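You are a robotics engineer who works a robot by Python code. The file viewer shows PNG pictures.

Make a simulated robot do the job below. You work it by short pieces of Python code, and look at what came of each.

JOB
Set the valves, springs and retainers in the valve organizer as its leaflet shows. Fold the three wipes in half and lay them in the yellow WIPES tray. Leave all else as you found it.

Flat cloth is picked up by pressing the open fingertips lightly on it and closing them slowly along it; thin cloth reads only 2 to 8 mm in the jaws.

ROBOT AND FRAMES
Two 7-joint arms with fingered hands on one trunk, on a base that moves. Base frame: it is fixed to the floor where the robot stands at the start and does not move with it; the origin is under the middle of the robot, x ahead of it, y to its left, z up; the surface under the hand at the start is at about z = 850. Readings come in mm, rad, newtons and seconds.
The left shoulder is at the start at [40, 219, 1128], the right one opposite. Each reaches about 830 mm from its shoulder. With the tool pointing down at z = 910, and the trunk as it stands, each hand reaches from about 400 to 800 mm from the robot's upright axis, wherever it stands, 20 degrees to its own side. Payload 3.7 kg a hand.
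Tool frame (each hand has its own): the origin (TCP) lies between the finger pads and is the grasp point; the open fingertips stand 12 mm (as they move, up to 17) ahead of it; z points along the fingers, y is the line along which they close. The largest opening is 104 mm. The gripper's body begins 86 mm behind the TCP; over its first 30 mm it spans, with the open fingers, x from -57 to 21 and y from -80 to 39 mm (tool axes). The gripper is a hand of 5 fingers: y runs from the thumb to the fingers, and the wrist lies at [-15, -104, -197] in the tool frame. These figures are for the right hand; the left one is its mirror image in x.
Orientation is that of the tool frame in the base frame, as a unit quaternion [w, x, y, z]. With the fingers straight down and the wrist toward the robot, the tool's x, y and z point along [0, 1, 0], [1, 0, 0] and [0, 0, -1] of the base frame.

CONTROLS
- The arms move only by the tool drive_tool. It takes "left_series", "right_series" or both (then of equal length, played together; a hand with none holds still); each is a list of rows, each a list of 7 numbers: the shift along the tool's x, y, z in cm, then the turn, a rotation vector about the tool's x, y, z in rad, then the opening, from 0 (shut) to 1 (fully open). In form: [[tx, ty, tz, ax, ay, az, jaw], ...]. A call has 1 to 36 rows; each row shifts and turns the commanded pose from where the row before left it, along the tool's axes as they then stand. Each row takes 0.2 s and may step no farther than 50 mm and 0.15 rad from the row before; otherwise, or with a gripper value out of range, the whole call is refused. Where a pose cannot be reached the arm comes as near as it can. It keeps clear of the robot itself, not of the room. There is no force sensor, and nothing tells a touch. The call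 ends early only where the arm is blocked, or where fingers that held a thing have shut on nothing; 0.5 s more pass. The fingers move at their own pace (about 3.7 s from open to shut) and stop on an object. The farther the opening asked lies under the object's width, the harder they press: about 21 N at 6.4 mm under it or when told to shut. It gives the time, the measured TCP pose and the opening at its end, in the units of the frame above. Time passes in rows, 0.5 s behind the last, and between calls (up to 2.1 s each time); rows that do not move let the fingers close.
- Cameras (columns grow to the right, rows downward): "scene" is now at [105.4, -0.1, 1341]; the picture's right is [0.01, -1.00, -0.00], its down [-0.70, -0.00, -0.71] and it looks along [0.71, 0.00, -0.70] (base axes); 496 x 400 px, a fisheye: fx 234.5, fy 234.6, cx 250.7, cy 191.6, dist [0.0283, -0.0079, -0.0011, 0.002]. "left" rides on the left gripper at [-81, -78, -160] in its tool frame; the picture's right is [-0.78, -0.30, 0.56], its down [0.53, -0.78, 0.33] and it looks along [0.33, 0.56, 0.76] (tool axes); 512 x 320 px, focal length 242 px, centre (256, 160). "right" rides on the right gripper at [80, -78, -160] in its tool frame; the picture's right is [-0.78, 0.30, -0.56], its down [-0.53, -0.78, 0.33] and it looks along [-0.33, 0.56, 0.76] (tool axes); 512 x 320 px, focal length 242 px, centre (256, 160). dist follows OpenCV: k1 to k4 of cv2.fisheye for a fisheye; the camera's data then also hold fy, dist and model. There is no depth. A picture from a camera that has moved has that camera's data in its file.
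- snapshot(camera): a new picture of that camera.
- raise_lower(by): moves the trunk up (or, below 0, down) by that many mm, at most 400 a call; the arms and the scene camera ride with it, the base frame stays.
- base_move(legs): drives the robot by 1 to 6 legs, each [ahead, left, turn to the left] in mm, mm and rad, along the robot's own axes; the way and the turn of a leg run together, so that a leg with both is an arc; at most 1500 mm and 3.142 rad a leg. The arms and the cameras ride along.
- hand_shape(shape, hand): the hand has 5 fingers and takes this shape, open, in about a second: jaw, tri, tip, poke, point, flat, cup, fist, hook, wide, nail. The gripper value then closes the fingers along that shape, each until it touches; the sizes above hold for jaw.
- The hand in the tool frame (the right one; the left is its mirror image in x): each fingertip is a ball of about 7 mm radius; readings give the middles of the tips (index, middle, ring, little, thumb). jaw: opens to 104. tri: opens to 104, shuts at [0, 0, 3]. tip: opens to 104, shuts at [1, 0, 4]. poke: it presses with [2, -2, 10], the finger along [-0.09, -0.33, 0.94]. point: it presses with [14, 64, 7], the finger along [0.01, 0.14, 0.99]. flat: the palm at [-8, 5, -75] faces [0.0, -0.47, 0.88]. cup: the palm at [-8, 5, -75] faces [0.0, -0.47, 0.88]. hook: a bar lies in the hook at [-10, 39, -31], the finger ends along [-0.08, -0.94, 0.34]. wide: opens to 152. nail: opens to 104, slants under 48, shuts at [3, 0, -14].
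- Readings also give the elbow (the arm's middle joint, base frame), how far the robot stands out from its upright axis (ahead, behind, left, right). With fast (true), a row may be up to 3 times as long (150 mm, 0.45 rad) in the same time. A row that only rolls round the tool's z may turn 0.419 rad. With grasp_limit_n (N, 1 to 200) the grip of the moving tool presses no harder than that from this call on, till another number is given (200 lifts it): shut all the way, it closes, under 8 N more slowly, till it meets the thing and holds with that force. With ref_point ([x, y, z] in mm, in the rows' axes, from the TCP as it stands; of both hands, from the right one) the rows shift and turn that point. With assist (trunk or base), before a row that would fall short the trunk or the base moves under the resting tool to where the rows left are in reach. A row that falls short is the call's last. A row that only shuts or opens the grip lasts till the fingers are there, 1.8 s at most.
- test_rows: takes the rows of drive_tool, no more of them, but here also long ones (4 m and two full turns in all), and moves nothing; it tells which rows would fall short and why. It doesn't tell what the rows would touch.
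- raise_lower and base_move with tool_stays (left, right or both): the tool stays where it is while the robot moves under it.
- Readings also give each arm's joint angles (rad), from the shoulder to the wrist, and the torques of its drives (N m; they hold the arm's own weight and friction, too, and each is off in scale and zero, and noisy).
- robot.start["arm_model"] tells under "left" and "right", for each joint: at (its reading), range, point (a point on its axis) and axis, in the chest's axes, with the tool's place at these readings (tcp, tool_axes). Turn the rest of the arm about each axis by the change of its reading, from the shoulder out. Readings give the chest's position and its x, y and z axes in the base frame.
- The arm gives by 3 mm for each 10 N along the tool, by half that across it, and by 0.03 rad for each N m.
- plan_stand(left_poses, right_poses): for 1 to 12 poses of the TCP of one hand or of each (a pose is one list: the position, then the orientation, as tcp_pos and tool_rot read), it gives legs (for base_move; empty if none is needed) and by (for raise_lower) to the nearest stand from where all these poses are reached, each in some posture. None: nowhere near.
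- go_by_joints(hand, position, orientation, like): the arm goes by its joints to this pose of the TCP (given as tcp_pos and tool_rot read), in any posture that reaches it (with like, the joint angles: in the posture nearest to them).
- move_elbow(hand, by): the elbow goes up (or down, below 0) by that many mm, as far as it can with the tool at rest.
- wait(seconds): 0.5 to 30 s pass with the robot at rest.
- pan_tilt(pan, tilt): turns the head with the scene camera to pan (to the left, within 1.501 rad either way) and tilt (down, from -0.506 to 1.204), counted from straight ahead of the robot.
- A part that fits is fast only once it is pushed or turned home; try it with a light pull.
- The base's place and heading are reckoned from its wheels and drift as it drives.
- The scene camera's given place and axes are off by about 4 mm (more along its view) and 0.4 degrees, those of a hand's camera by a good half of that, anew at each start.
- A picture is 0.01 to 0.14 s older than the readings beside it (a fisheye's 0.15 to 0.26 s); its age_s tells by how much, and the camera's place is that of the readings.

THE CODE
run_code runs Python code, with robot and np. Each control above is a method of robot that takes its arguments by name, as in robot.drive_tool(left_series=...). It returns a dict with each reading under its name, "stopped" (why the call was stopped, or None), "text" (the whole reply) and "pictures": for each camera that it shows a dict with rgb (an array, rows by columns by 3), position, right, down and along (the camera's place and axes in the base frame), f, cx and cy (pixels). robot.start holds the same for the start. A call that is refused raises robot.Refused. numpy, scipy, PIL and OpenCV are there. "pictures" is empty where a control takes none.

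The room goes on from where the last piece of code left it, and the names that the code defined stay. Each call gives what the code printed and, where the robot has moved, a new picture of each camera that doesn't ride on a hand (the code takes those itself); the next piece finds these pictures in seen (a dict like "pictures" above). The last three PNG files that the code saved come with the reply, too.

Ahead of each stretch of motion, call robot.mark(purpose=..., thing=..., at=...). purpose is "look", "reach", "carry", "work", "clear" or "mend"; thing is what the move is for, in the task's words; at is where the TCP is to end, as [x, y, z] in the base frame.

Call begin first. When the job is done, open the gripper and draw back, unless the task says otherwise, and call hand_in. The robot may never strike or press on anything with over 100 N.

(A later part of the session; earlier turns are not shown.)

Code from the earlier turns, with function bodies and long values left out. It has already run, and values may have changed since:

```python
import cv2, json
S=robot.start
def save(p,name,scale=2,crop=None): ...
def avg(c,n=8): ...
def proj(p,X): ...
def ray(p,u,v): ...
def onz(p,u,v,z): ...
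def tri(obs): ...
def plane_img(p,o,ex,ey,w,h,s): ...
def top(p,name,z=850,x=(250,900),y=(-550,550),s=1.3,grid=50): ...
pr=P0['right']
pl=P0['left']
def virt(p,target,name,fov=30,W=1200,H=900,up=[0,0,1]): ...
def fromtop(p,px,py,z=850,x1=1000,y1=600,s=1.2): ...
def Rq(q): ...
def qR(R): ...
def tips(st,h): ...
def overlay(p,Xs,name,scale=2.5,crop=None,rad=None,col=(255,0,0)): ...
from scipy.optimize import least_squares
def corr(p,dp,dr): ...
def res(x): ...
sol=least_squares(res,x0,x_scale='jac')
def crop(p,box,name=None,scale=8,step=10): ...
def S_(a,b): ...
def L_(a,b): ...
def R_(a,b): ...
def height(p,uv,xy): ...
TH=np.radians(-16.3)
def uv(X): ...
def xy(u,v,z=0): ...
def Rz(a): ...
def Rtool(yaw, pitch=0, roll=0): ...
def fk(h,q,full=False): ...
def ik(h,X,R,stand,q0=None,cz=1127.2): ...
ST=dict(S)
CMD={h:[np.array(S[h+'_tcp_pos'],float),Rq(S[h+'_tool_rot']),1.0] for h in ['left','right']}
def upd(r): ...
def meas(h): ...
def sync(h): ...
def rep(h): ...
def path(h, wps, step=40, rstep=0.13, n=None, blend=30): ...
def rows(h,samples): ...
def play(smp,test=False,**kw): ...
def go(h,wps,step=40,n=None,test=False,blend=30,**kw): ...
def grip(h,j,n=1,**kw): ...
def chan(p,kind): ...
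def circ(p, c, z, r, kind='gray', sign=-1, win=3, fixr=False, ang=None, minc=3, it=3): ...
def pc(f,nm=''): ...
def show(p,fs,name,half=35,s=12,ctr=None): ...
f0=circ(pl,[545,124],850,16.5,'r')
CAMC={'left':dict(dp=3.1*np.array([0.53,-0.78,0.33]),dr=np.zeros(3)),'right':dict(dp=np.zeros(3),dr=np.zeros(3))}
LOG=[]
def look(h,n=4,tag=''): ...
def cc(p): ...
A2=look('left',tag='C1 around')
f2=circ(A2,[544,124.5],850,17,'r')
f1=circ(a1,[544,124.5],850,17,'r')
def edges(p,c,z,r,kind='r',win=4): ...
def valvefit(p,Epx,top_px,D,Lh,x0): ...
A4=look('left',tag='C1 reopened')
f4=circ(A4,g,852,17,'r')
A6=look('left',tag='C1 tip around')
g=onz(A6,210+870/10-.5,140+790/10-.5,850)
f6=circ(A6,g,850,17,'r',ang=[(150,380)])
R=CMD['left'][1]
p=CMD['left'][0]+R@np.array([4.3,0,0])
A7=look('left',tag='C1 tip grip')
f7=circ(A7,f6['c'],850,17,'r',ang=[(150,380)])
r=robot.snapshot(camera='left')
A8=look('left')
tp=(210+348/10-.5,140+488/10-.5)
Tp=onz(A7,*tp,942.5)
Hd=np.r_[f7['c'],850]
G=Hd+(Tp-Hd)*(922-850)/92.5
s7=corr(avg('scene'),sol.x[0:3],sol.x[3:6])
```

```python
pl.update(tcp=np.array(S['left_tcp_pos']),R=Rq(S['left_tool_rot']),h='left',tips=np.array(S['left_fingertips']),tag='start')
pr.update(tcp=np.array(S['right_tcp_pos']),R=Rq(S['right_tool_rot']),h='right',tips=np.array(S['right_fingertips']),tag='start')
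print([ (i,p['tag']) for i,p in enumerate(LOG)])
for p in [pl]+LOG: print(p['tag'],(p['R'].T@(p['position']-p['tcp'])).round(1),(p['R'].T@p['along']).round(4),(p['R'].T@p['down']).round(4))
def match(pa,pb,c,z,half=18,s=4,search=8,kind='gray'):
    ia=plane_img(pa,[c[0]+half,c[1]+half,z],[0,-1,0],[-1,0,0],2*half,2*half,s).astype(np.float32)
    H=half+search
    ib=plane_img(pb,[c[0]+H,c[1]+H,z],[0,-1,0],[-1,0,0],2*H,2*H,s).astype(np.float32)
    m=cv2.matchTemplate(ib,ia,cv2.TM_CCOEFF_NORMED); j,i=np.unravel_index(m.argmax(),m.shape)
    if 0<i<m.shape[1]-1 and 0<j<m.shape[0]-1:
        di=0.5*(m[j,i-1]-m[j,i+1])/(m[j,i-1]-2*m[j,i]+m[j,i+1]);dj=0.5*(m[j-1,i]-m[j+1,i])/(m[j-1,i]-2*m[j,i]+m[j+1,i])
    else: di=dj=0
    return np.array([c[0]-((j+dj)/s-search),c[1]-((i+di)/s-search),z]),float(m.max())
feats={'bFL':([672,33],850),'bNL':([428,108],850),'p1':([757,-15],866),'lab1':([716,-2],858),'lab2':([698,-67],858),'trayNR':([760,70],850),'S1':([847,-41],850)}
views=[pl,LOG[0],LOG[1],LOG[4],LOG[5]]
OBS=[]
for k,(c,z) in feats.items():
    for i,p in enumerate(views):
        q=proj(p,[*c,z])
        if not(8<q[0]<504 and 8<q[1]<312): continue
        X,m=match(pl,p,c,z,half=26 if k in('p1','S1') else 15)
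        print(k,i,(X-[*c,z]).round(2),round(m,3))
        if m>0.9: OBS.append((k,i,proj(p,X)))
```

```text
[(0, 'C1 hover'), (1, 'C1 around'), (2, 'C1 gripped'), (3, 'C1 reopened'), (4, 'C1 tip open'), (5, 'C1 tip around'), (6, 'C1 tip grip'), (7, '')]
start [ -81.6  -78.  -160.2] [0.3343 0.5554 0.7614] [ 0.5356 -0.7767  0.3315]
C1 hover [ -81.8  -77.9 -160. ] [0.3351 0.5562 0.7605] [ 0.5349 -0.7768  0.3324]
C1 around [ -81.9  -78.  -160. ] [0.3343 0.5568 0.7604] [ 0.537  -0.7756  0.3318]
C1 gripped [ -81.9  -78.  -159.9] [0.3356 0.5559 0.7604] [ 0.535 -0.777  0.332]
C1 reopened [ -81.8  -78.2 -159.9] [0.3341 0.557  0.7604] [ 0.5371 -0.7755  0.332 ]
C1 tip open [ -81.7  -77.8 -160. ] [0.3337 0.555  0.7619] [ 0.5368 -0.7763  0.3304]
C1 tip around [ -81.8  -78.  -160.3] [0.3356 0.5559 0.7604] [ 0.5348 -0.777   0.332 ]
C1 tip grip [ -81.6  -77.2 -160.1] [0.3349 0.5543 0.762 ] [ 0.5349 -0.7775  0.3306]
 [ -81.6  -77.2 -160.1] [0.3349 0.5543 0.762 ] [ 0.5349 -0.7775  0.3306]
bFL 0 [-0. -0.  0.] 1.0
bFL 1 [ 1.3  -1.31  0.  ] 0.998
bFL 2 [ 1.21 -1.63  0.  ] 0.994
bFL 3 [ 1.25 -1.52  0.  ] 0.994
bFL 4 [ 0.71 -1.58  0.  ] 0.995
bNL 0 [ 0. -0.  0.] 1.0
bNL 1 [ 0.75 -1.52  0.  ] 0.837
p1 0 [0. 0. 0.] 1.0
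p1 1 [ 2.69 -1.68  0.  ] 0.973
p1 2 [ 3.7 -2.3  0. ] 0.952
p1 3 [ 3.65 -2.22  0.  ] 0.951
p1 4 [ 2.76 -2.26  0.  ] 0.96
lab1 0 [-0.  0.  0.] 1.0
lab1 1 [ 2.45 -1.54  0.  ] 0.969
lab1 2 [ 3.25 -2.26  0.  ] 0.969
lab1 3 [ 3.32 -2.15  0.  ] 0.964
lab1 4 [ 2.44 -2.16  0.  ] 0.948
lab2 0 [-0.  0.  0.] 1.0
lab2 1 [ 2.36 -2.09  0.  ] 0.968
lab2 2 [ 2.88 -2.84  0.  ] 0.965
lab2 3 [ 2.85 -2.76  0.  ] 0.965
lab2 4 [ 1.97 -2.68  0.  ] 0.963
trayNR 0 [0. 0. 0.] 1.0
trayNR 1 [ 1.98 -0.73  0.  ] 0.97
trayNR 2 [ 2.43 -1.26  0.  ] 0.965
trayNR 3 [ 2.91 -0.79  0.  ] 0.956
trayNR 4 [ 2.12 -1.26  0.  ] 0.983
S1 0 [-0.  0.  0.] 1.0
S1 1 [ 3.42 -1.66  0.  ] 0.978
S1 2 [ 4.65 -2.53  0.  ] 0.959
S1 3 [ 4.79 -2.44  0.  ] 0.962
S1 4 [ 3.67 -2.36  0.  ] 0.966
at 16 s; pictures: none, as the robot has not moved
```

```python
for i,p in enumerate(views):
    g=None
OBS2=list(OBS)
OBS2.append(('C1',0,proj(pl,[*f0['c'],850])));OBS2.append(('C1',1,proj(cc(LOG[0]),[*f1['c'],850])));OBS2.append(('C1',2,proj(A2,[*f2['c'],850])))
OBS2.append(('C1top',0,np.array([844/2.5-.5,513/2.5-.5])));OBS2.append(('C1top',1,np.array([220+571/10-.5,150+563/10-.5])));OBS2.append(('C1top',2,np.array([220+260/10-.5,150+458/10-.5])))
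feats['C1']=([544,124],850);feats['C1top']=([544,124],942)
names=[k for k in feats if sum(o[0]==k for o in OBS2)>1]
# fingertip ball centres (pixels) and nominal tool positions
TB=[([-8.6,27,3.7],(220+40.5-.5,150+20.7-.5)),([8.6,27,3.7],(220+25.8-.5,150+30.5-.5)),([-8.6,20.3,3.9],(220+42.5-.5,150+25.8-.5)),([8.6,20.3,3.9],(220+27.3-.5,150+35.3-.5)),
([-8.6,14.4,3.7],(210+55.5-.5,140+41.7-.5)),([8.6,14.4,3.7],(210+38.8-.5,140+52.3-.5)),([-0.3,17.9,3.8],(210+46.5-.5,140+44.2-.5))]
camT=dict(position=np.array([-81.75,-78,-160.05]),along=np.array([0.3346,0.556,0.7609]),down=np.array([0.5361,-0.7763,0.3317]),f=242.,cx=256.,cy=160.)
camT['right']=np.cross(camT['down'],camT['along'])
def resb(x):
    dp,dr=x[:3],x[3:6];r=list(dp/3)+list(dr/0.0044)
    cams=[]
    for i,p in enumerate(views):
        e=x[6+6*i:12+6*i]; sg=(1.2,0.002) if i==0 else (0.6,0.0012) if i==1 else (0.3,0.001)
        r+=list(e[:3]/sg[0])+list(e[3:]/sg[1])
        cams.append(corr(p,p['R']@dp+e[:3],p['R']@dr+e[3:]))
    X=x[6+6*len(views):].reshape(-1,3)
    for k,i,q in OBS2:
        if k in names: r+=list((proj(cams[i],X[names.index(k)])-q)/(0.3 if k!='C1' else .15))
    r+=list((X[names.index('C1')][:2]-X[names.index('C1top')][:2])/0.3)
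    r.append((X[names.index('C1')][2]-X[names.index('S1')][2])/0.3)
    r.append((X[names.index('C1')][2]-2-X[names.index('bFL')][2])/1)
    ct=corr(camT,dp,dr)
    for P,q in TB: r+=list((proj(ct,P)-q)/0.8)
    return np.array(r)
x0=np.r_[np.zeros(6+6*len(views)),np.concatenate([[*feats[k][0],feats[k][1]] for k in names])]
sb=least_squares(resb,x0,x_scale='jac');cov=np.linalg.inv(sb.jac.T@sb.jac);sd=np.sqrt(np.diag(cov))
print(sb.cost,sb.x[:6],sd[:6]);
for k,X,s_ in zip(names,sb.x[6+6*len(views):].reshape(-1,3),sd[6+6*len(views):].reshape(-1,3)): print(k,X.round(1),s_.round(1))
```

```text
5.716042026092943 [ 1.4487 -3.3261 -0.098   0.0025 -0.0003 -0.0012] [1.2267 1.3868 2.0809 0.0029 0.0031 0.0042]
bFL [666.5  34.6 853.1] [2.7 0.9 3.3]
p1 [749.1 -12.3 871. ] [3.5 1.4 3.2]
lab1 [708.4   0.5 863.7] [3.1 1.2 3.2]
lab2 [691.4 -63.8 862.9] [2.9 1.6 3.1]
trayNR [752.6  71.6 854.2] [3.6 1.1 3.4]
S1 [837.6 -37.6 855.3] [4.2 1.7 3.2]
C1 [540.2 123.8 855.3] [1.8 0.9 3.2]
C1top [540.  123.8 946.2] [1.8 0.9 2.6]
at 16 s; pictures: none, as the robot has not moved
```

```python
qa4=(proj(A4,[*f4['c'],852]),np.array([210+228/10-.5,140+345/10-.5]))
qa7=(proj(A7,[*f7['c'],850]),np.array([210+348/10-.5,140+488/10-.5]))
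def stemat(p,dp,dr,qs,zh,L,zt):
    c=corr(p,p['R']@dp,p['R']@dr);H=onz(c,*qs[0],zh);T=onz(c,*qs[1],zh+L)
    H=p['R'].T@(H-p['tcp']);T=p['R'].T@(T-p['tcp']);return H+(T-H)*(zt-H[2])/(T[2]-H[2])
def resb2(x):
    X=x[6+6*len(views):].reshape(-1,3);zh=X[names.index('C1')][2];L=X[names.index('C1top')][2]-zh
    a=stemat(LOG[3],x[:3],x[3:6],qa4,zh+1.2,L,-5);b=stemat(LOG[6],x[:3],x[3:6],qa7,zh+1.2,L,3)
    return np.r_[resb(x),a[0]/0.7,(b[0]+4)/1.5,(b[1]-1)/1.0]
sb=least_squares(resb2,sb.x,x_scale='jac');cov=np.linalg.inv(sb.jac.T@sb.jac);sd=np.sqrt(np.diag(cov))
print(sb.cost,sb.x[:6],sd[:6],sb.fun[-3:]);
for k,X,s_ in zip(names,sb.x[6+6*len(views):].reshape(-1,3),sd[6+6*len(views):].reshape(-1,3)): print(k,X.round(1),s_.round(1))
CAMC['left']=dict(dp=sb.x[:3].copy(),dr=sb.x[3:6].copy())
X=sb.x[6+6*len(views):].reshape(-1,3);ZH=X[names.index('C1')][2];LV=X[names.index('C1top')][2]-ZH
print(ZH,LV,stemat(LOG[6],sb.x[:3],sb.x[3:6],qa7,ZH+1.2,LV,3))
a6=cc(LOG[5]);f6=circ(a6,[558,127],ZH,16.5,'r',ang=[(150,380)]);pc(f6)
```

```text
6.143043731126464 [ 0.82   -4.1053 -1.2832  0.0023 -0.0003 -0.0012] [0.9787 0.9993 1.4989 0.0029 0.0031 0.0042] [0.0501 0.4729 0.152 ]
bFL [664.6  34.4 855.4] [1.5 0.9 1.6]
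p1 [747.1 -12.4 873.1] [2.4 1.3 1.9]
lab1 [706.5   0.4 865.8] [2.2 1.2 2. ]
lab2 [689.6 -63.7 865. ] [2.  1.6 1.9]
trayNR [750.6  71.2 856.4] [2.6 1.  2.2]
S1 [834.9 -37.5 857.6] [2.6 1.7 1.5]
C1 [538.8 123.1 857.6] [0.7 0.5 1.4]
C1top [538.7 123.2 948.1] [0.7 0.4 1. ]
857.6490475705214 90.48973099989064 [-3.2907  1.152   3.    ]
 c [556.21 127.54] z 857.6490475705214 d 33.32 n 77 / 77 rms 0.12
at 16 s; pictures: none, as the robot has not moved
```

```python
a7=cc(LOG[6]);H=onz(a7,*qa7[0],ZH+1.0);print(H,a7['R'].T@(H-a7['tcp']))
R=CMD['left'][1];d=H-a7['tcp'];d[2]=0;d+=R@np.array([0.4,0,0])
p=CMD['left'][0]+d+[0,0,5]
p0=CMD['left'][0]
play({'left':[(p0+d*0.3,R,0.13),(p0+d*0.7,R,0.16),(p0+d,R,0.17),(p,R,0.17),(p,R,0.17)]})
A9=look('left',tag='C1 reopen2');print(ST['left_fingertips'])
overlay(A9,tips(ST,'left'),'b.png',rad=7,scale=10,crop=(210,140,330,260))
f9=circ(A9,H,ZH,16.6,'r',ang=[(150,380)]);pc(f9);print(A9['R'].T@(np.r_[f9['c'],ZH]-A9['tcp']))
overlay(A9,[[*f9['c'],ZH+LV],[*f9['c'],ZH]],'b.png',rad=3,scale=10,crop=(210,140,330,260))
```

```text
[557.2749 127.4445 858.649 ] [-2.5462 -2.9435 66.6435]
left t 17.5 pos [557.8 127.8 930. ] err [-1.1  1.3  1.2] rot err [ 0.002  0.001 -0.   ] w 17.2
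[[-0.8, 14.1, 3.1], [8.1, -3.7, -54.2], [25.2, -6.6, -59.7], [35.6, -7.9, -64.4], [0.9, -16.7, 2.9]]
 c [556.96 128.26] z 857.6490475705214 d 33.35 n 77 / 77 rms 0.1
[ 0.1252 -0.8244 72.3526]
at 17 s; pictures: scene, b.png
```

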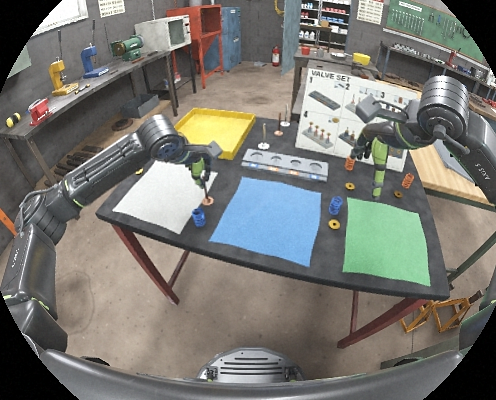

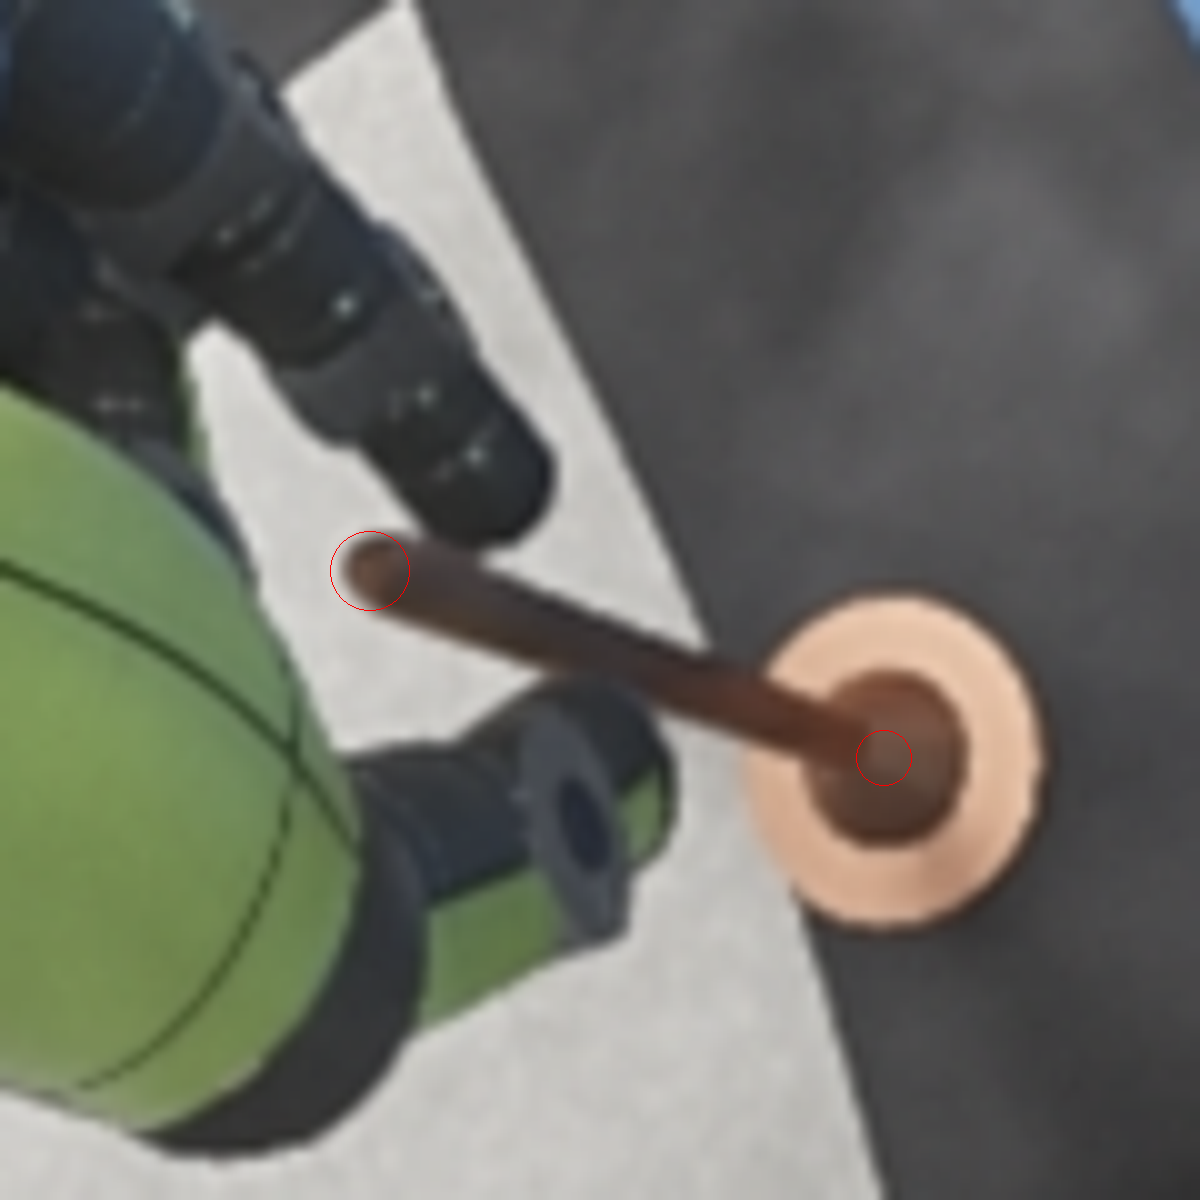

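```python
R=CMD['left'][1];p=CMD['left'][0]+R@np.array([0.3,-1.3,0])
play({'left':[(p,R,0.13),(p,R,0.0),(p,R,0.0)]},grasp_limit_n=7)
A10=look('left',tag='C1 grip2');print(ST['left_fingertips'])
f10=circ(A10,f9['c'],ZH,16.6,'r',ang=[(150,380)]);pc(f10);print(A10['R'].T@(np.r_[f10['c'],ZH]-A10['tcp']))
overlay(A10,[[*f10['c'],ZH+LV],[*f10['c'],ZH]],'b.png',rad=3,scale=10,crop=(210,140,330,260))
```

```text
left t 19.2 pos [556.6 128.3 930.1] err [-1.1  1.1  1.3] rot err [ 0.002  0.001 -0.   ] w 3.6
[[-1.2, 7.8, 4.2], [8.1, -3.7, -54.2], [23.6, -7.5, -62.1], [37.2, -7.6, -67.3], [0.4, -9.0, 2.7]]
 c [556.45 127.02] z 857.6490475705214 d 33.36 n 77 / 77 rms 0.11
[-1.3538  0.3256 72.4489]
at 19 s; pictures: scene, b.png
```

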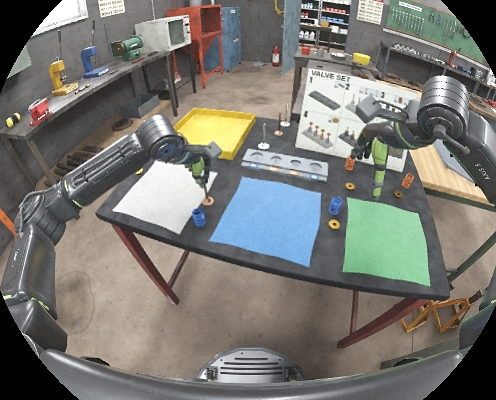

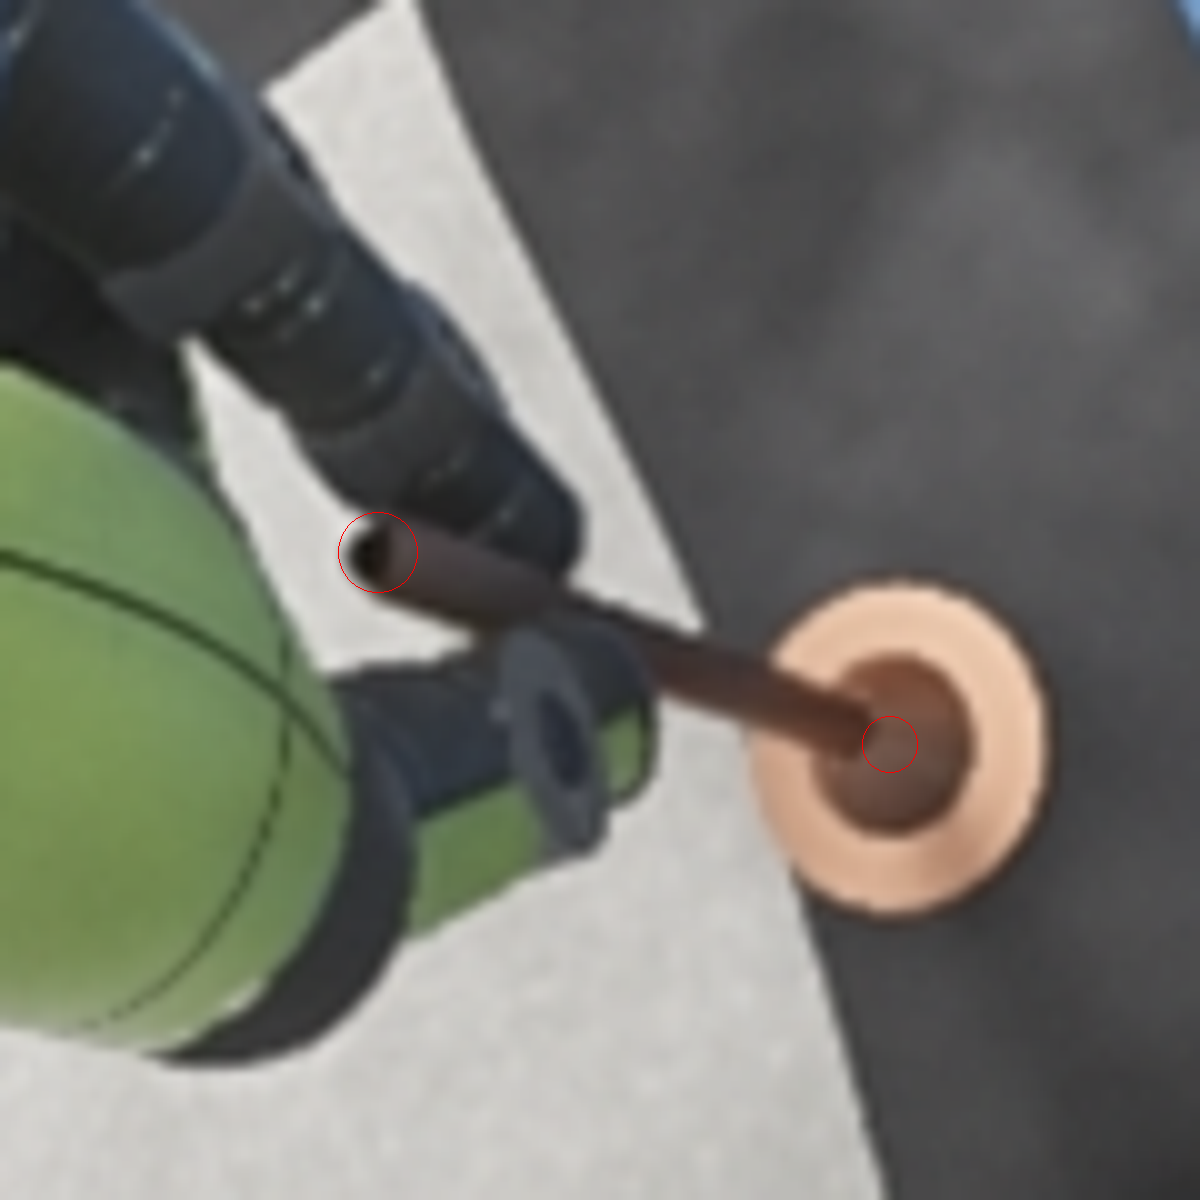

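```python
HEADT=A10['R'].T@(np.r_[f10['c'],ZH]-A10['tcp'])
standA=[*xy(162,70)[:2],TH-np.radians(42)]
for nm,X in dict(S3=[1018,-140,933],C2=[936,-104,933],S1=[836,-38,933],p1=[748,-13,945],p4=[694,-206,945],p3=[712,-142,1040]).items():
    q,e=ik('left',X,Rtool(-34),standA);print(nm,q.round(2),round(e,1),(Rz(standA[2])@fk('left',q,True)[2][3]+[standA[0],standA[1],1127]).round(0))
Xr=Rz(-standA[2])@(np.array([712,-142,1040])-[standA[0],standA[1],0])+[4,1,0];print(Xr)
robot.mark(purpose='carry',thing='copper exhaust valve to the right EX pocket',at=[712,-142,940])
p=CMD['left'][0]
go('left',[(p+[0,0,25],None,0.0)],step=10)
A11=look('left',tag='C1 lifted')
H=A11['tcp']+A11['R']@HEADT;f=circ(A11,H,H[2],16.6,'r',ang=[(150,380)]);pc(f);print(A11['R'].T@(np.r_[f['c'],H[2]]-A11['tcp']),HEADT)
overlay(A11,[[*f['c'],H[2]+LV],[*f['c'],H[2]]],'b.png',rad=3,scale=10,crop=(210,140,330,260))
```

```text
S3 [ 1.35  1.03 -1.04  0.73  1.2  -1.06  0.07] 0.0 [ 698.   94. 1098.]
C2 [ 1.29  1.39 -1.22  1.38  1.23 -1.05  0.48] 0.0 [ 684.  203. 1113.]
S1 [ 1.43  1.74 -1.44  1.92  1.18 -1.04  0.73] 0.0 [ 634.  299. 1135.]
p1 [ 1.52  1.92 -1.48  2.28  1.13 -1.16  0.88] 0.0 [ 594.  341. 1133.]
p4 [ 1.3   1.19 -1.2   2.11  0.92 -1.55  1.28] 0.0 [ 696.  144. 1098.]
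p3 [ 1.5   1.37 -1.09  2.15  1.19 -1.66  1.1 ] 0.0 [ 686.  198. 1131.]
[ 425.4007  371.7412 1040.    ]
left t 20.4 pos [556.6 128.9 955.2] err [-1.1  1.7  1.4] rot err [0.002 0.001 0.003] w 3.4
 c [554.59 129.02] z 882.7490447298879 d 33.18 n 74 / 77 rms 0.11
[-0.5237 -1.8489 72.4534] [-1.3538  0.3256 72.4489]
at 20 s; pictures: scene, b.png
```

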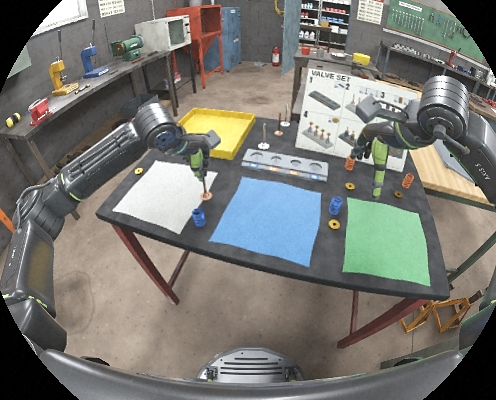

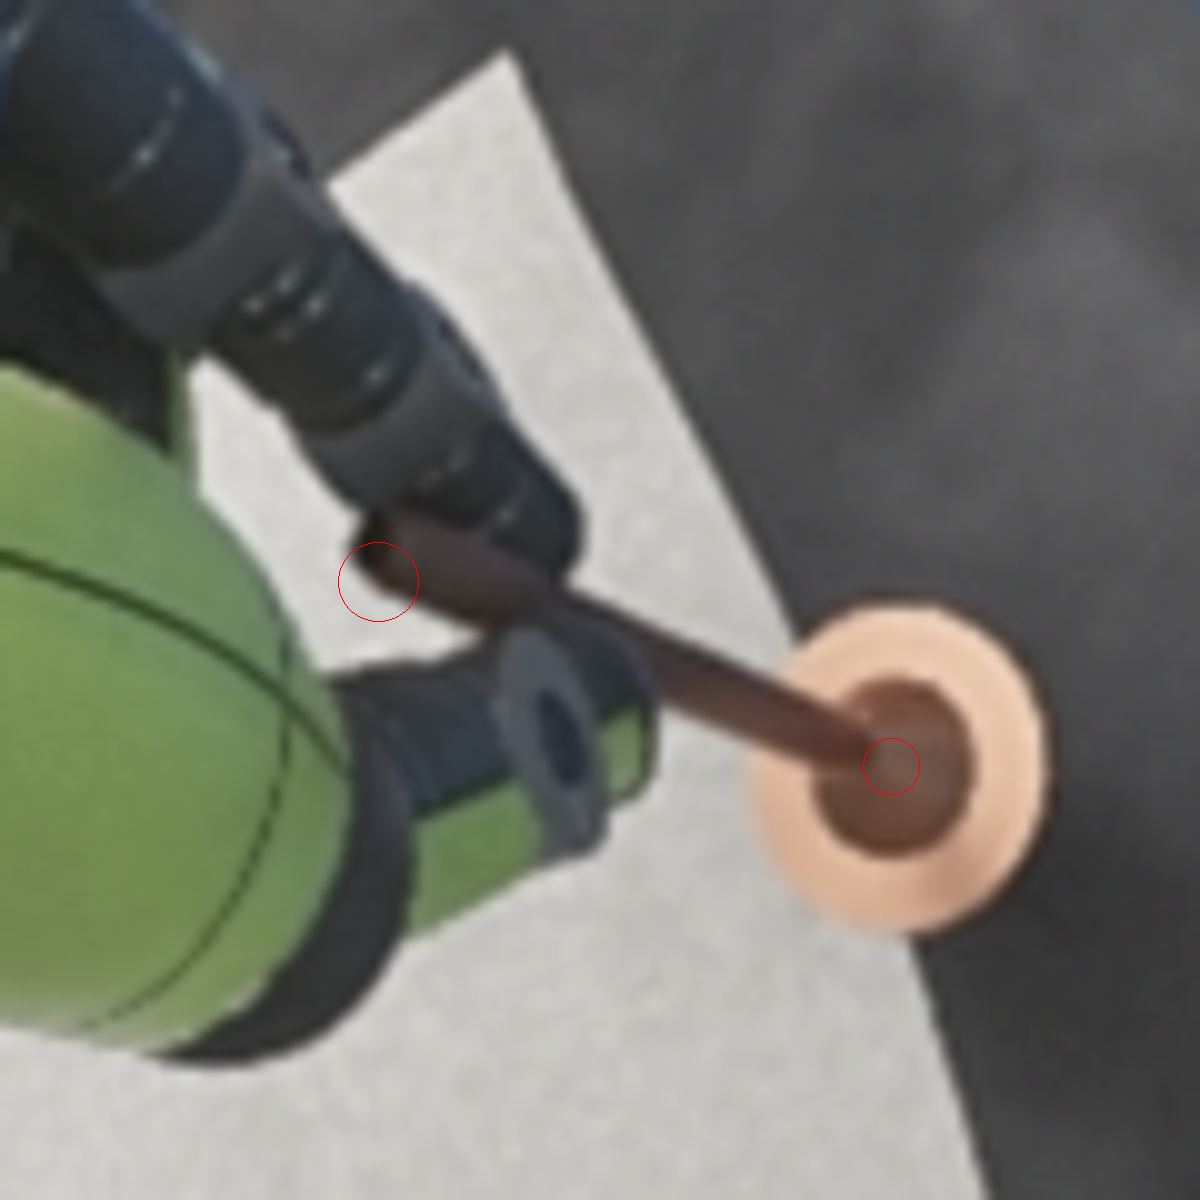

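```python
def leg_to(st):
    x,y,th=ST['robot x, y, heading']; d=Rz(-th)[:2,:2]@(np.array(st[:2])-[x,y]); a=st[2]-th
    if abs(a)<1e-4: return [float(d[0]),float(d[1]),0.0]
    M=np.array([[np.sin(a),-(1-np.cos(a))],[1-np.cos(a),np.sin(a)]])/a
    v=np.linalg.solve(M,d); return [float(v[0]),float(v[1]),float(a)]
def base(st,**kw):
    x0=np.array(ST['robot x, y, heading']);L=leg_to(st);print('leg',np.round(L,3))
    r=upd(robot.base_move(legs=[L],**kw));x1=np.array(ST['robot x, y, heading']);print('stand',x1,'wanted',np.round(st,3),'t',ST['clock'])
    if not kw.get('tool_stays'):
        for h in CMD:
            Rr=Rz(x1[2]-x0[2]);CMD[h][0]=Rr@(CMD[h][0]-[x0[0],x0[1],0])+[x1[0],x1[1],0];CMD[h][1]=Rr@CMD[h][1];rep(h)
    return r
go('left',[([530,170,1010],None,0.0),([425,372,1030],Rtool(-34+58.3),0.0)],step=32,blend=50)
r=base(standA)
print(r['text'])
A12=look('left',tag='standA');save(A12,'a.png',2.5)
```

```text
left t 23.7 pos [ 423.9  372.6 1031.3] err [-1.1  0.6  1.3] rot err [ 0.     0.004 -0.001] w 3.4
leg [145.694 105.578  -1.019]
stand [171.2    16.1    -1.036] wanted [175.135  21.718  -1.018] t 26.8
left t 26.8 pos [ 706.8 -155.2 1032.2] err [2.3 2.4 2.2] rot err [-0.002 -0.001 -0.002] w 3.4
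right t 26.8 pos [ 200.5 -468.7 1057.1] err [2.6 1.8 0.7] rot err [-0.001 -0.003 -0.002] w 103.6
clock: 26.8
left_tcp_pos: [706.8, -155.2, 1032.2]
left_tool_rot: [0.001, 0.888, 0.46, 0.0]
left_width: 3.4
left_shape: tip
left_fingertips: [[-1.2, 7.8, 4.2], [8.3, -1.9, -59.3], [25.7, -4.5, -65.8], [37.3, -4.6, -71.1], [0.4, -9.0, 2.7]]
left_joint angles: [1.426, 1.382, -1.025, 2.161, 1.173, -1.653, 1.096]
left_joint torques: [7.42, 1.02, 5.79, -1.5, -0.67, 0.41, 0.0]
left_elbow: [684.0, 186.9, 1126.9]
right_tcp_pos: [200.5, -468.7, 1057.1]
right_tool_rot: [-0.005, 0.965, 0.263, 0.001]
right_width: 103.6
right_shape: jaw
right_fingertips: [[5.7, 57.6, 2.7], [-10.7, 59.0, 4.8], [-27.5, 58.2, 0.3], [-43.1, 56.4, -19.1], [-0.5, -59.0, 1.8]]
right_joint angles: [1.552, 1.023, -1.058, 2.175, -1.874, 1.696, -2.094]
right_joint torques: [10.45, -0.19, 5.36, -0.81, -0.65, -0.45, -0.08]
right_elbow: [-132.0, -414.0, 1134.1]
trunk travel left (down, up): [-365.0, 107.0]
robot x, y, heading: [171.2, 16.1, -1.036]
stands out: [510.0, 370.0, 600.0, 550.0]
chest position: [171.7, 19.1, 1126.8]
chest axes: [[0.5081, -0.8613, -0.0008], [0.8613, 0.5081, -0.0007], [0.001, -0.0004, 1.0]]
head pan, tilt: [0.005, 0.775]
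at 27 s; pictures: scene, a.png
```

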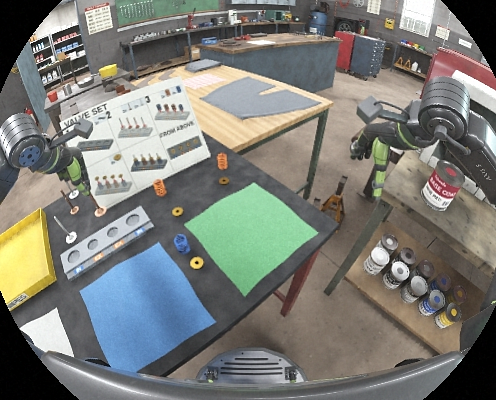

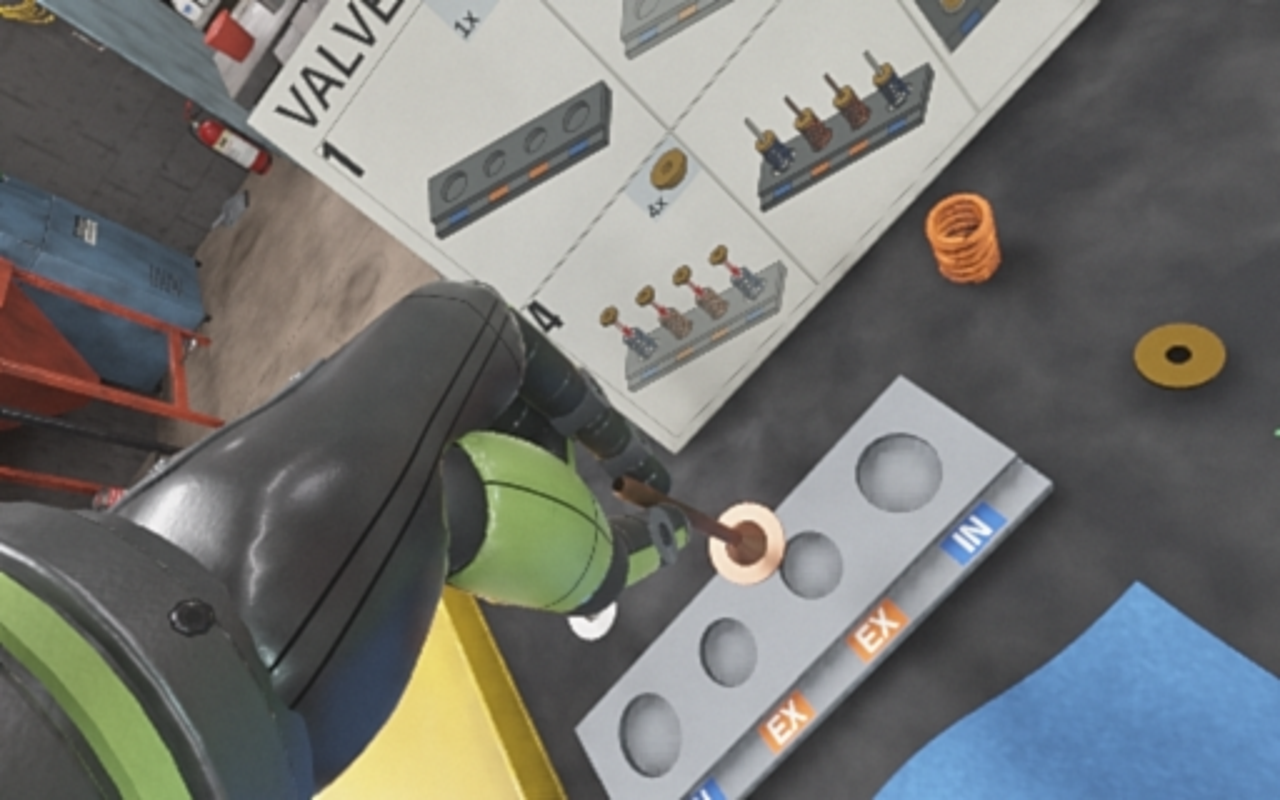

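```python
for h in CMD: pass
CMD['left'][0]=meas('left')[0]-np.array([0,0,1.2]);CMD['left'][1]=Rtool(-35.3);sync('right')
ZP=873.
PK={}
for k,(a,b),r_ in [('p1',(650,735),21),('p2',(728,652),17.5),('p3',(812,565),17.5),('p4',(899,471),21)]:
    g=onz(A12,a/2.5-.5,b/2.5-.5,ZP);f=circ(A12,g,ZP,r_,'gray',sign=1,minc=2);pc(f,k);PK[k]=f
print([np.linalg.norm(PK[a]['c']-PK[b]['c']).round(2) for a,b in [('p1','p2'),('p2','p3'),('p3','p4')]])
H=A12['tcp']+A12['R']@HEADT;f=circ(A12,H,H[2],16.6,'r',ang=[(150,380)]);pc(f);print(A12['R'].T@(np.r_[f['c'],H[2]]-A12['tcp']),HEADT)
show(A12,[PK['p3'],PK['p4'],PK['p2']],'a.png',half=100,s=6)
sA=avg('scene');virt(sA,[850,-380,980],'b.png',fov=42,W=1200,H=900)
virt(A12,[850,-300,950],'c.png',fov=70,W=1400,H=1000,up=[0.5,-0.15,0.85])
```

```text
p1 c [747.03 -27.96] z 873.0 d 41.47 n 87 / 90 rms 0.14
p2 c [728.28 -90.99] z 873.0 d 34.59 n 90 / 90 rms 0.15
p3 c [ 709.66 -153.88] z 873.0 d 34.68 n 81 / 90 rms 0.12
p4 c [ 690.96 -217.04] z 873.0 d 41.92 n 87 / 90 rms 0.15
[np.float64(65.75), np.float64(65.59), np.float64(65.87)]
 c [ 705.87 -154.16] z 959.7530198405343 d 32.65 n 65 / 77 rms 0.18
[ 0.382  -1.4891 72.4441] [-1.3538  0.3256 72.4489]
at 27 s; pictures: a.png, b.png, c.png
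```

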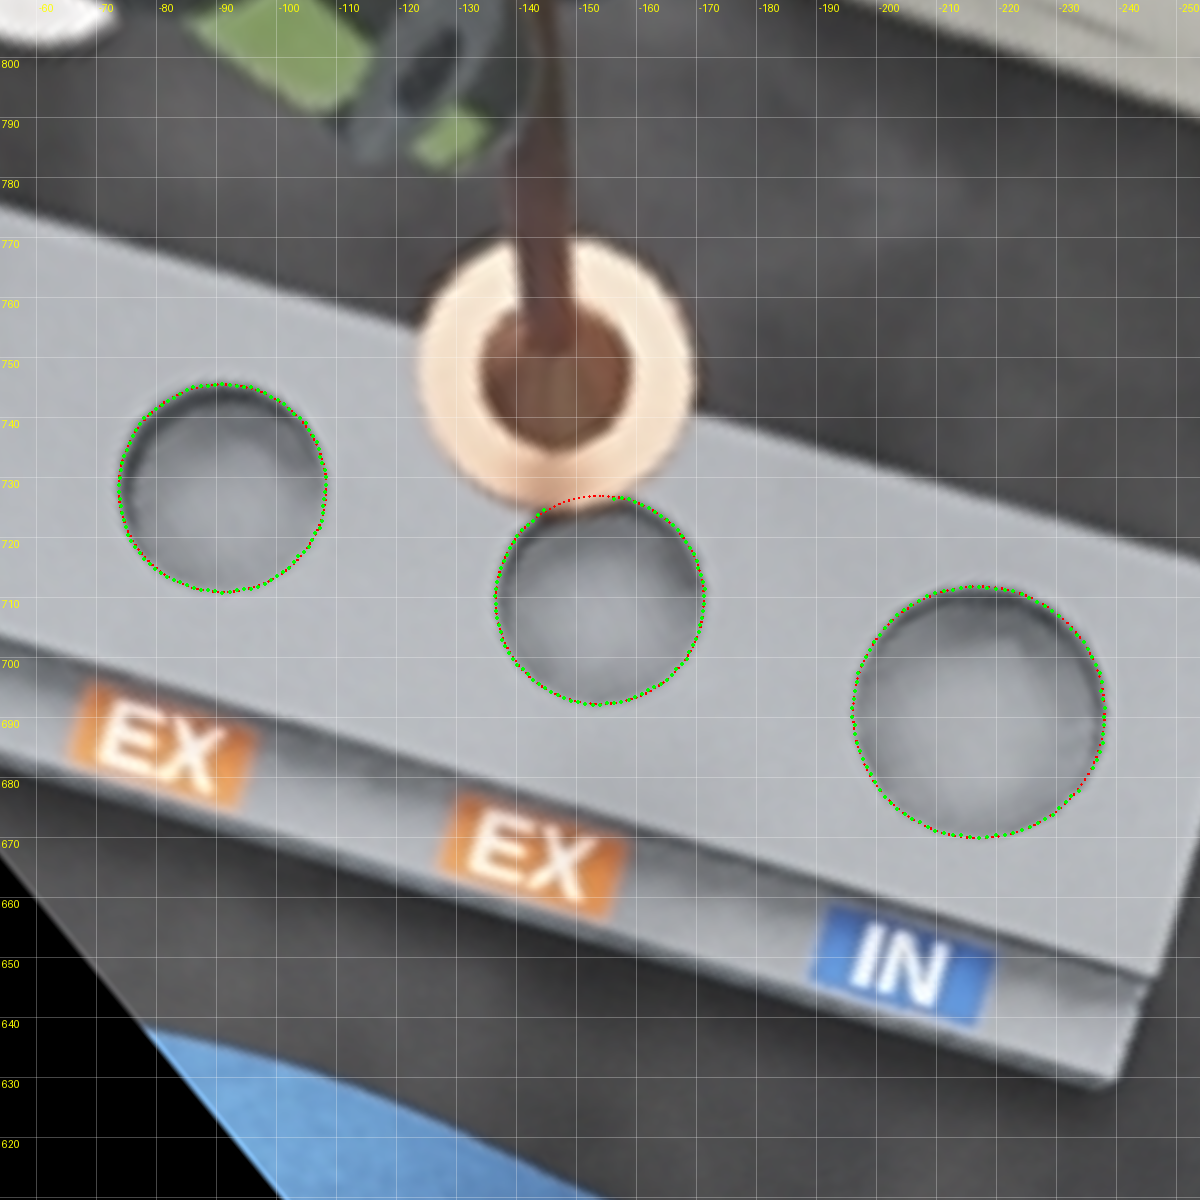

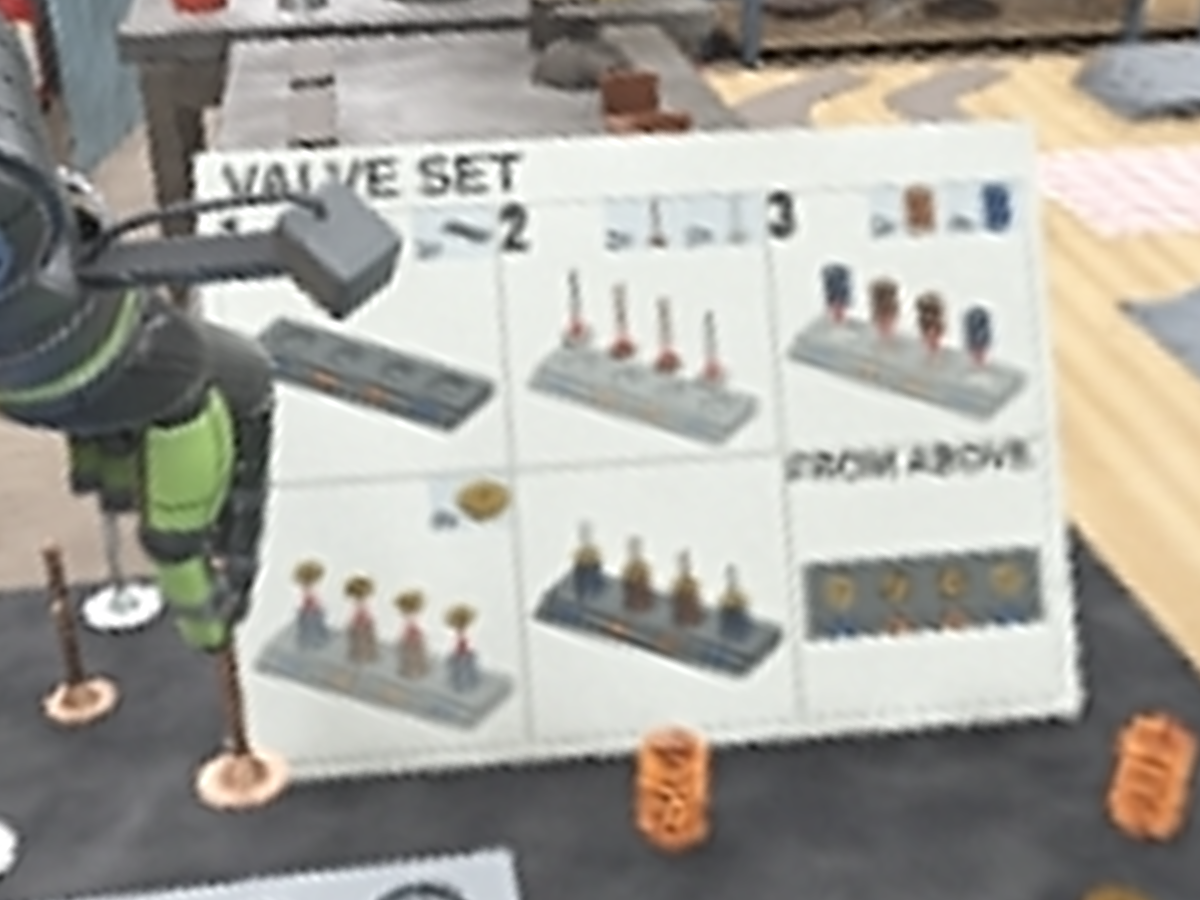

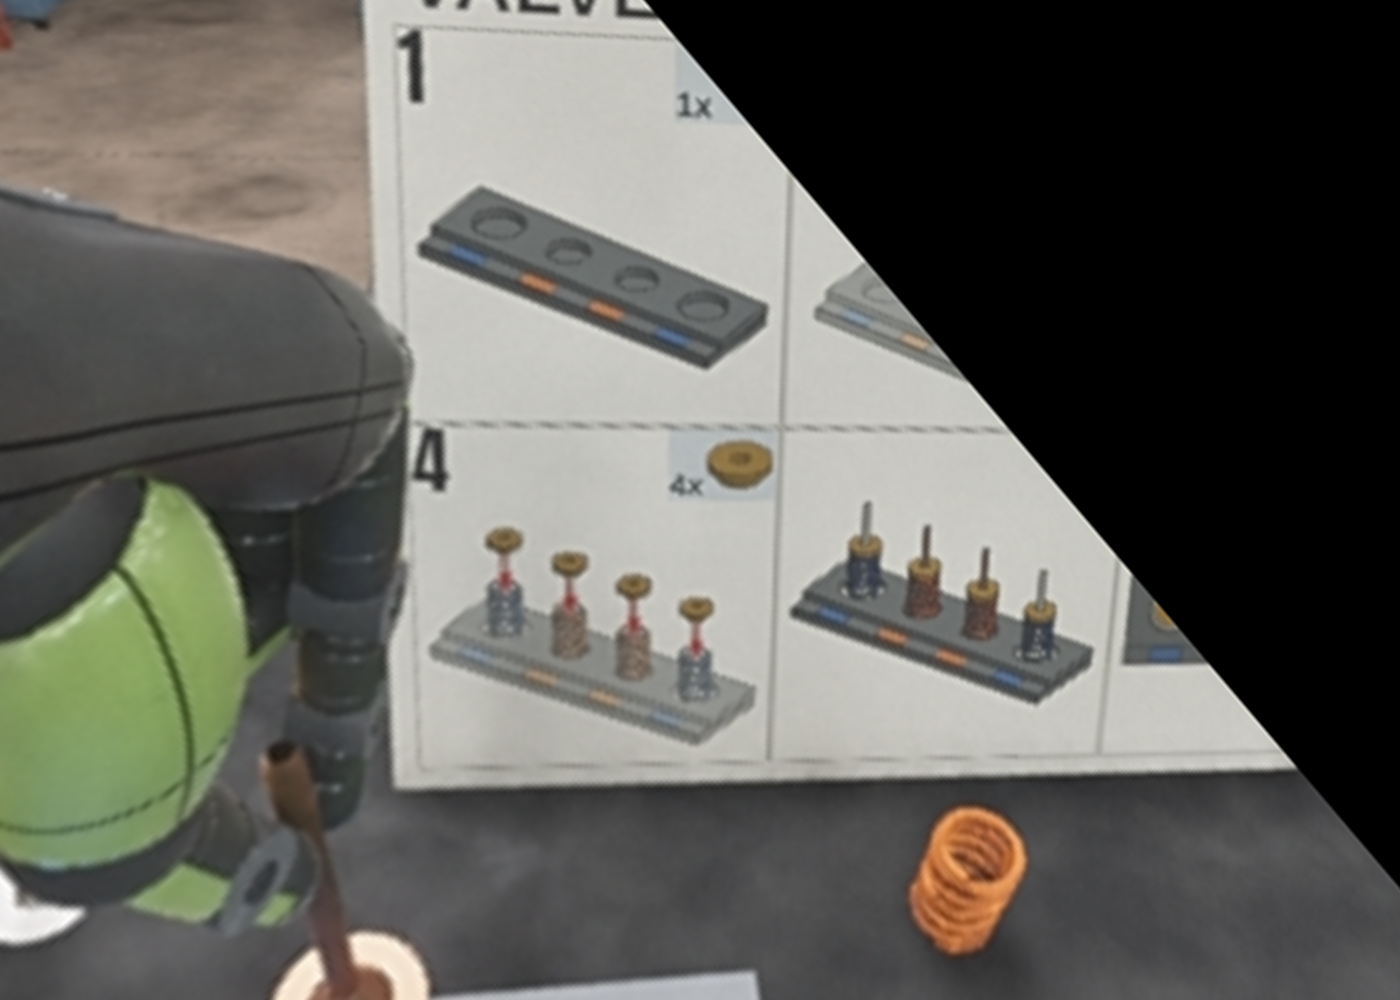

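```python
def headfit(p,H,ro=16.65,ri=9.0):
    # outer rim and inner cone rim, away from the stem's side
    az=np.degrees(np.arctan2(*(np.array(H[:2])-p['position'][:2])[::-1]))
    fo=circ(p,H,H[2],ro,'rb' if False else 'r',ang=[(az+25,az+335)],win=4)
    fi=circ(p,fo['c'],H[2],ri,'r',sign=1,ang=[(az+50,az+310)],win=1.5)
    return fo,fi
for i in [8,9,10,11]:
    p=cc(LOG[i]);H=p['tcp']+p['R']@HEADT
    fo,fi=headfit(p,H);print(p['tag']);pc(fo);pc(fi)
H=np.r_[fo['c'],H[2]]
tgt=CMD['left'][0]+np.r_[PK['p3']['c']-H[:2],0];tgt[2]=956
go('left',[(tgt,None,0.0)],step=22,grasp_limit_n=10)
A13=look('left',tag='C1 over p3')
H=A13['tcp']+A13['R']@HEADT;fo,fi=headfit(A13,H);pc(fo);pc(fi)
PK2={}
for k in PK:
    try:
        f=circ(A13,PK[k]['c'],ZP,PK[k]['r'],'gray',sign=1,minc=2);pc(f,k);PK2[k]=f
        print(tri([(A12,*proj(A12,[*PK[k]['c'],ZP])),(A13,*proj(A13,[*f['c'],ZP]))]))
    except Exception as e: print(k,e)
show(A13,[PK2['p3'],fo,PK2['p4'],PK2['p2']],'a.png',half=90,s=7)
crop(A13,(210,140,340,260),'b.png',10)
```

```text
C1 reopen2
 c [556.99 128.23] z 857.5490475705215 d 33.28 n 87 / 104 rms 0.1
 c [556.88 128.23] z 857.5490475705215 d 18.5 n 87 / 87 rms 0.09
C1 grip2
 c [556.41 126.92] z 857.6490475705214 d 33.23 n 88 / 104 rms 0.12
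 c [556.38 127.  ] z 857.6490475705214 d 18.7 n 87 / 87 rms 0.1
C1 lifted
 c [554.6  128.95] z 882.7490447298879 d 33.11 n 90 / 104 rms 0.15
 c [554.54 129.1 ] z 882.7490447298879 d 18.54 n 87 / 87 rms 0.08
standA
 c [ 706.07 -153.85] z 959.7530198405343 d 33.16 n 91 / 104 rms 0.21
 c [ 705.79 -153.92] z 959.7530198405343 d 18.55 n 85 / 87 rms 0.14
left t 28.2 pos [ 710.6 -155.9  956.5] err [ 0.2 -0.7  0.5] rot err [ 0.001 -0.002  0.001] w 4.8
 c [ 706.89 -155.02] z 884.049091831607 d 33.0 n 104 / 104 rms 0.15
 c [ 706.89 -155.04] z 884.049091831607 d 18.31 n 87 / 87 rms 0.12
p1 c [746.81 -28.76] z 873.0 d 41.6 n 71 / 90 rms 0.15
(array([749.0755, -26.2724, 869.0328]), [0.2, 0.2])
p2 c [728.09 -91.8 ] z 873.0 d 34.59 n 90 / 90 rms 0.14
(array([730.4026, -89.9937, 868.3477]), [0.3, 0.3])
p3 c [ 709.38 -154.65] z 873.0 d 34.44 n 41 / 90 rms 0.19
(array([ 711.3411, -153.9266,  868.5629]), [0.4, 0.4])
p4 c [ 690.62 -217.61] z 873.0 d 41.72 n 90 / 90 rms 0.13
(array([ 690.8392, -217.3311,  872.8474]), [0.3, 0.3])
at 28 s; pictures: scene, a.png, b.png
```

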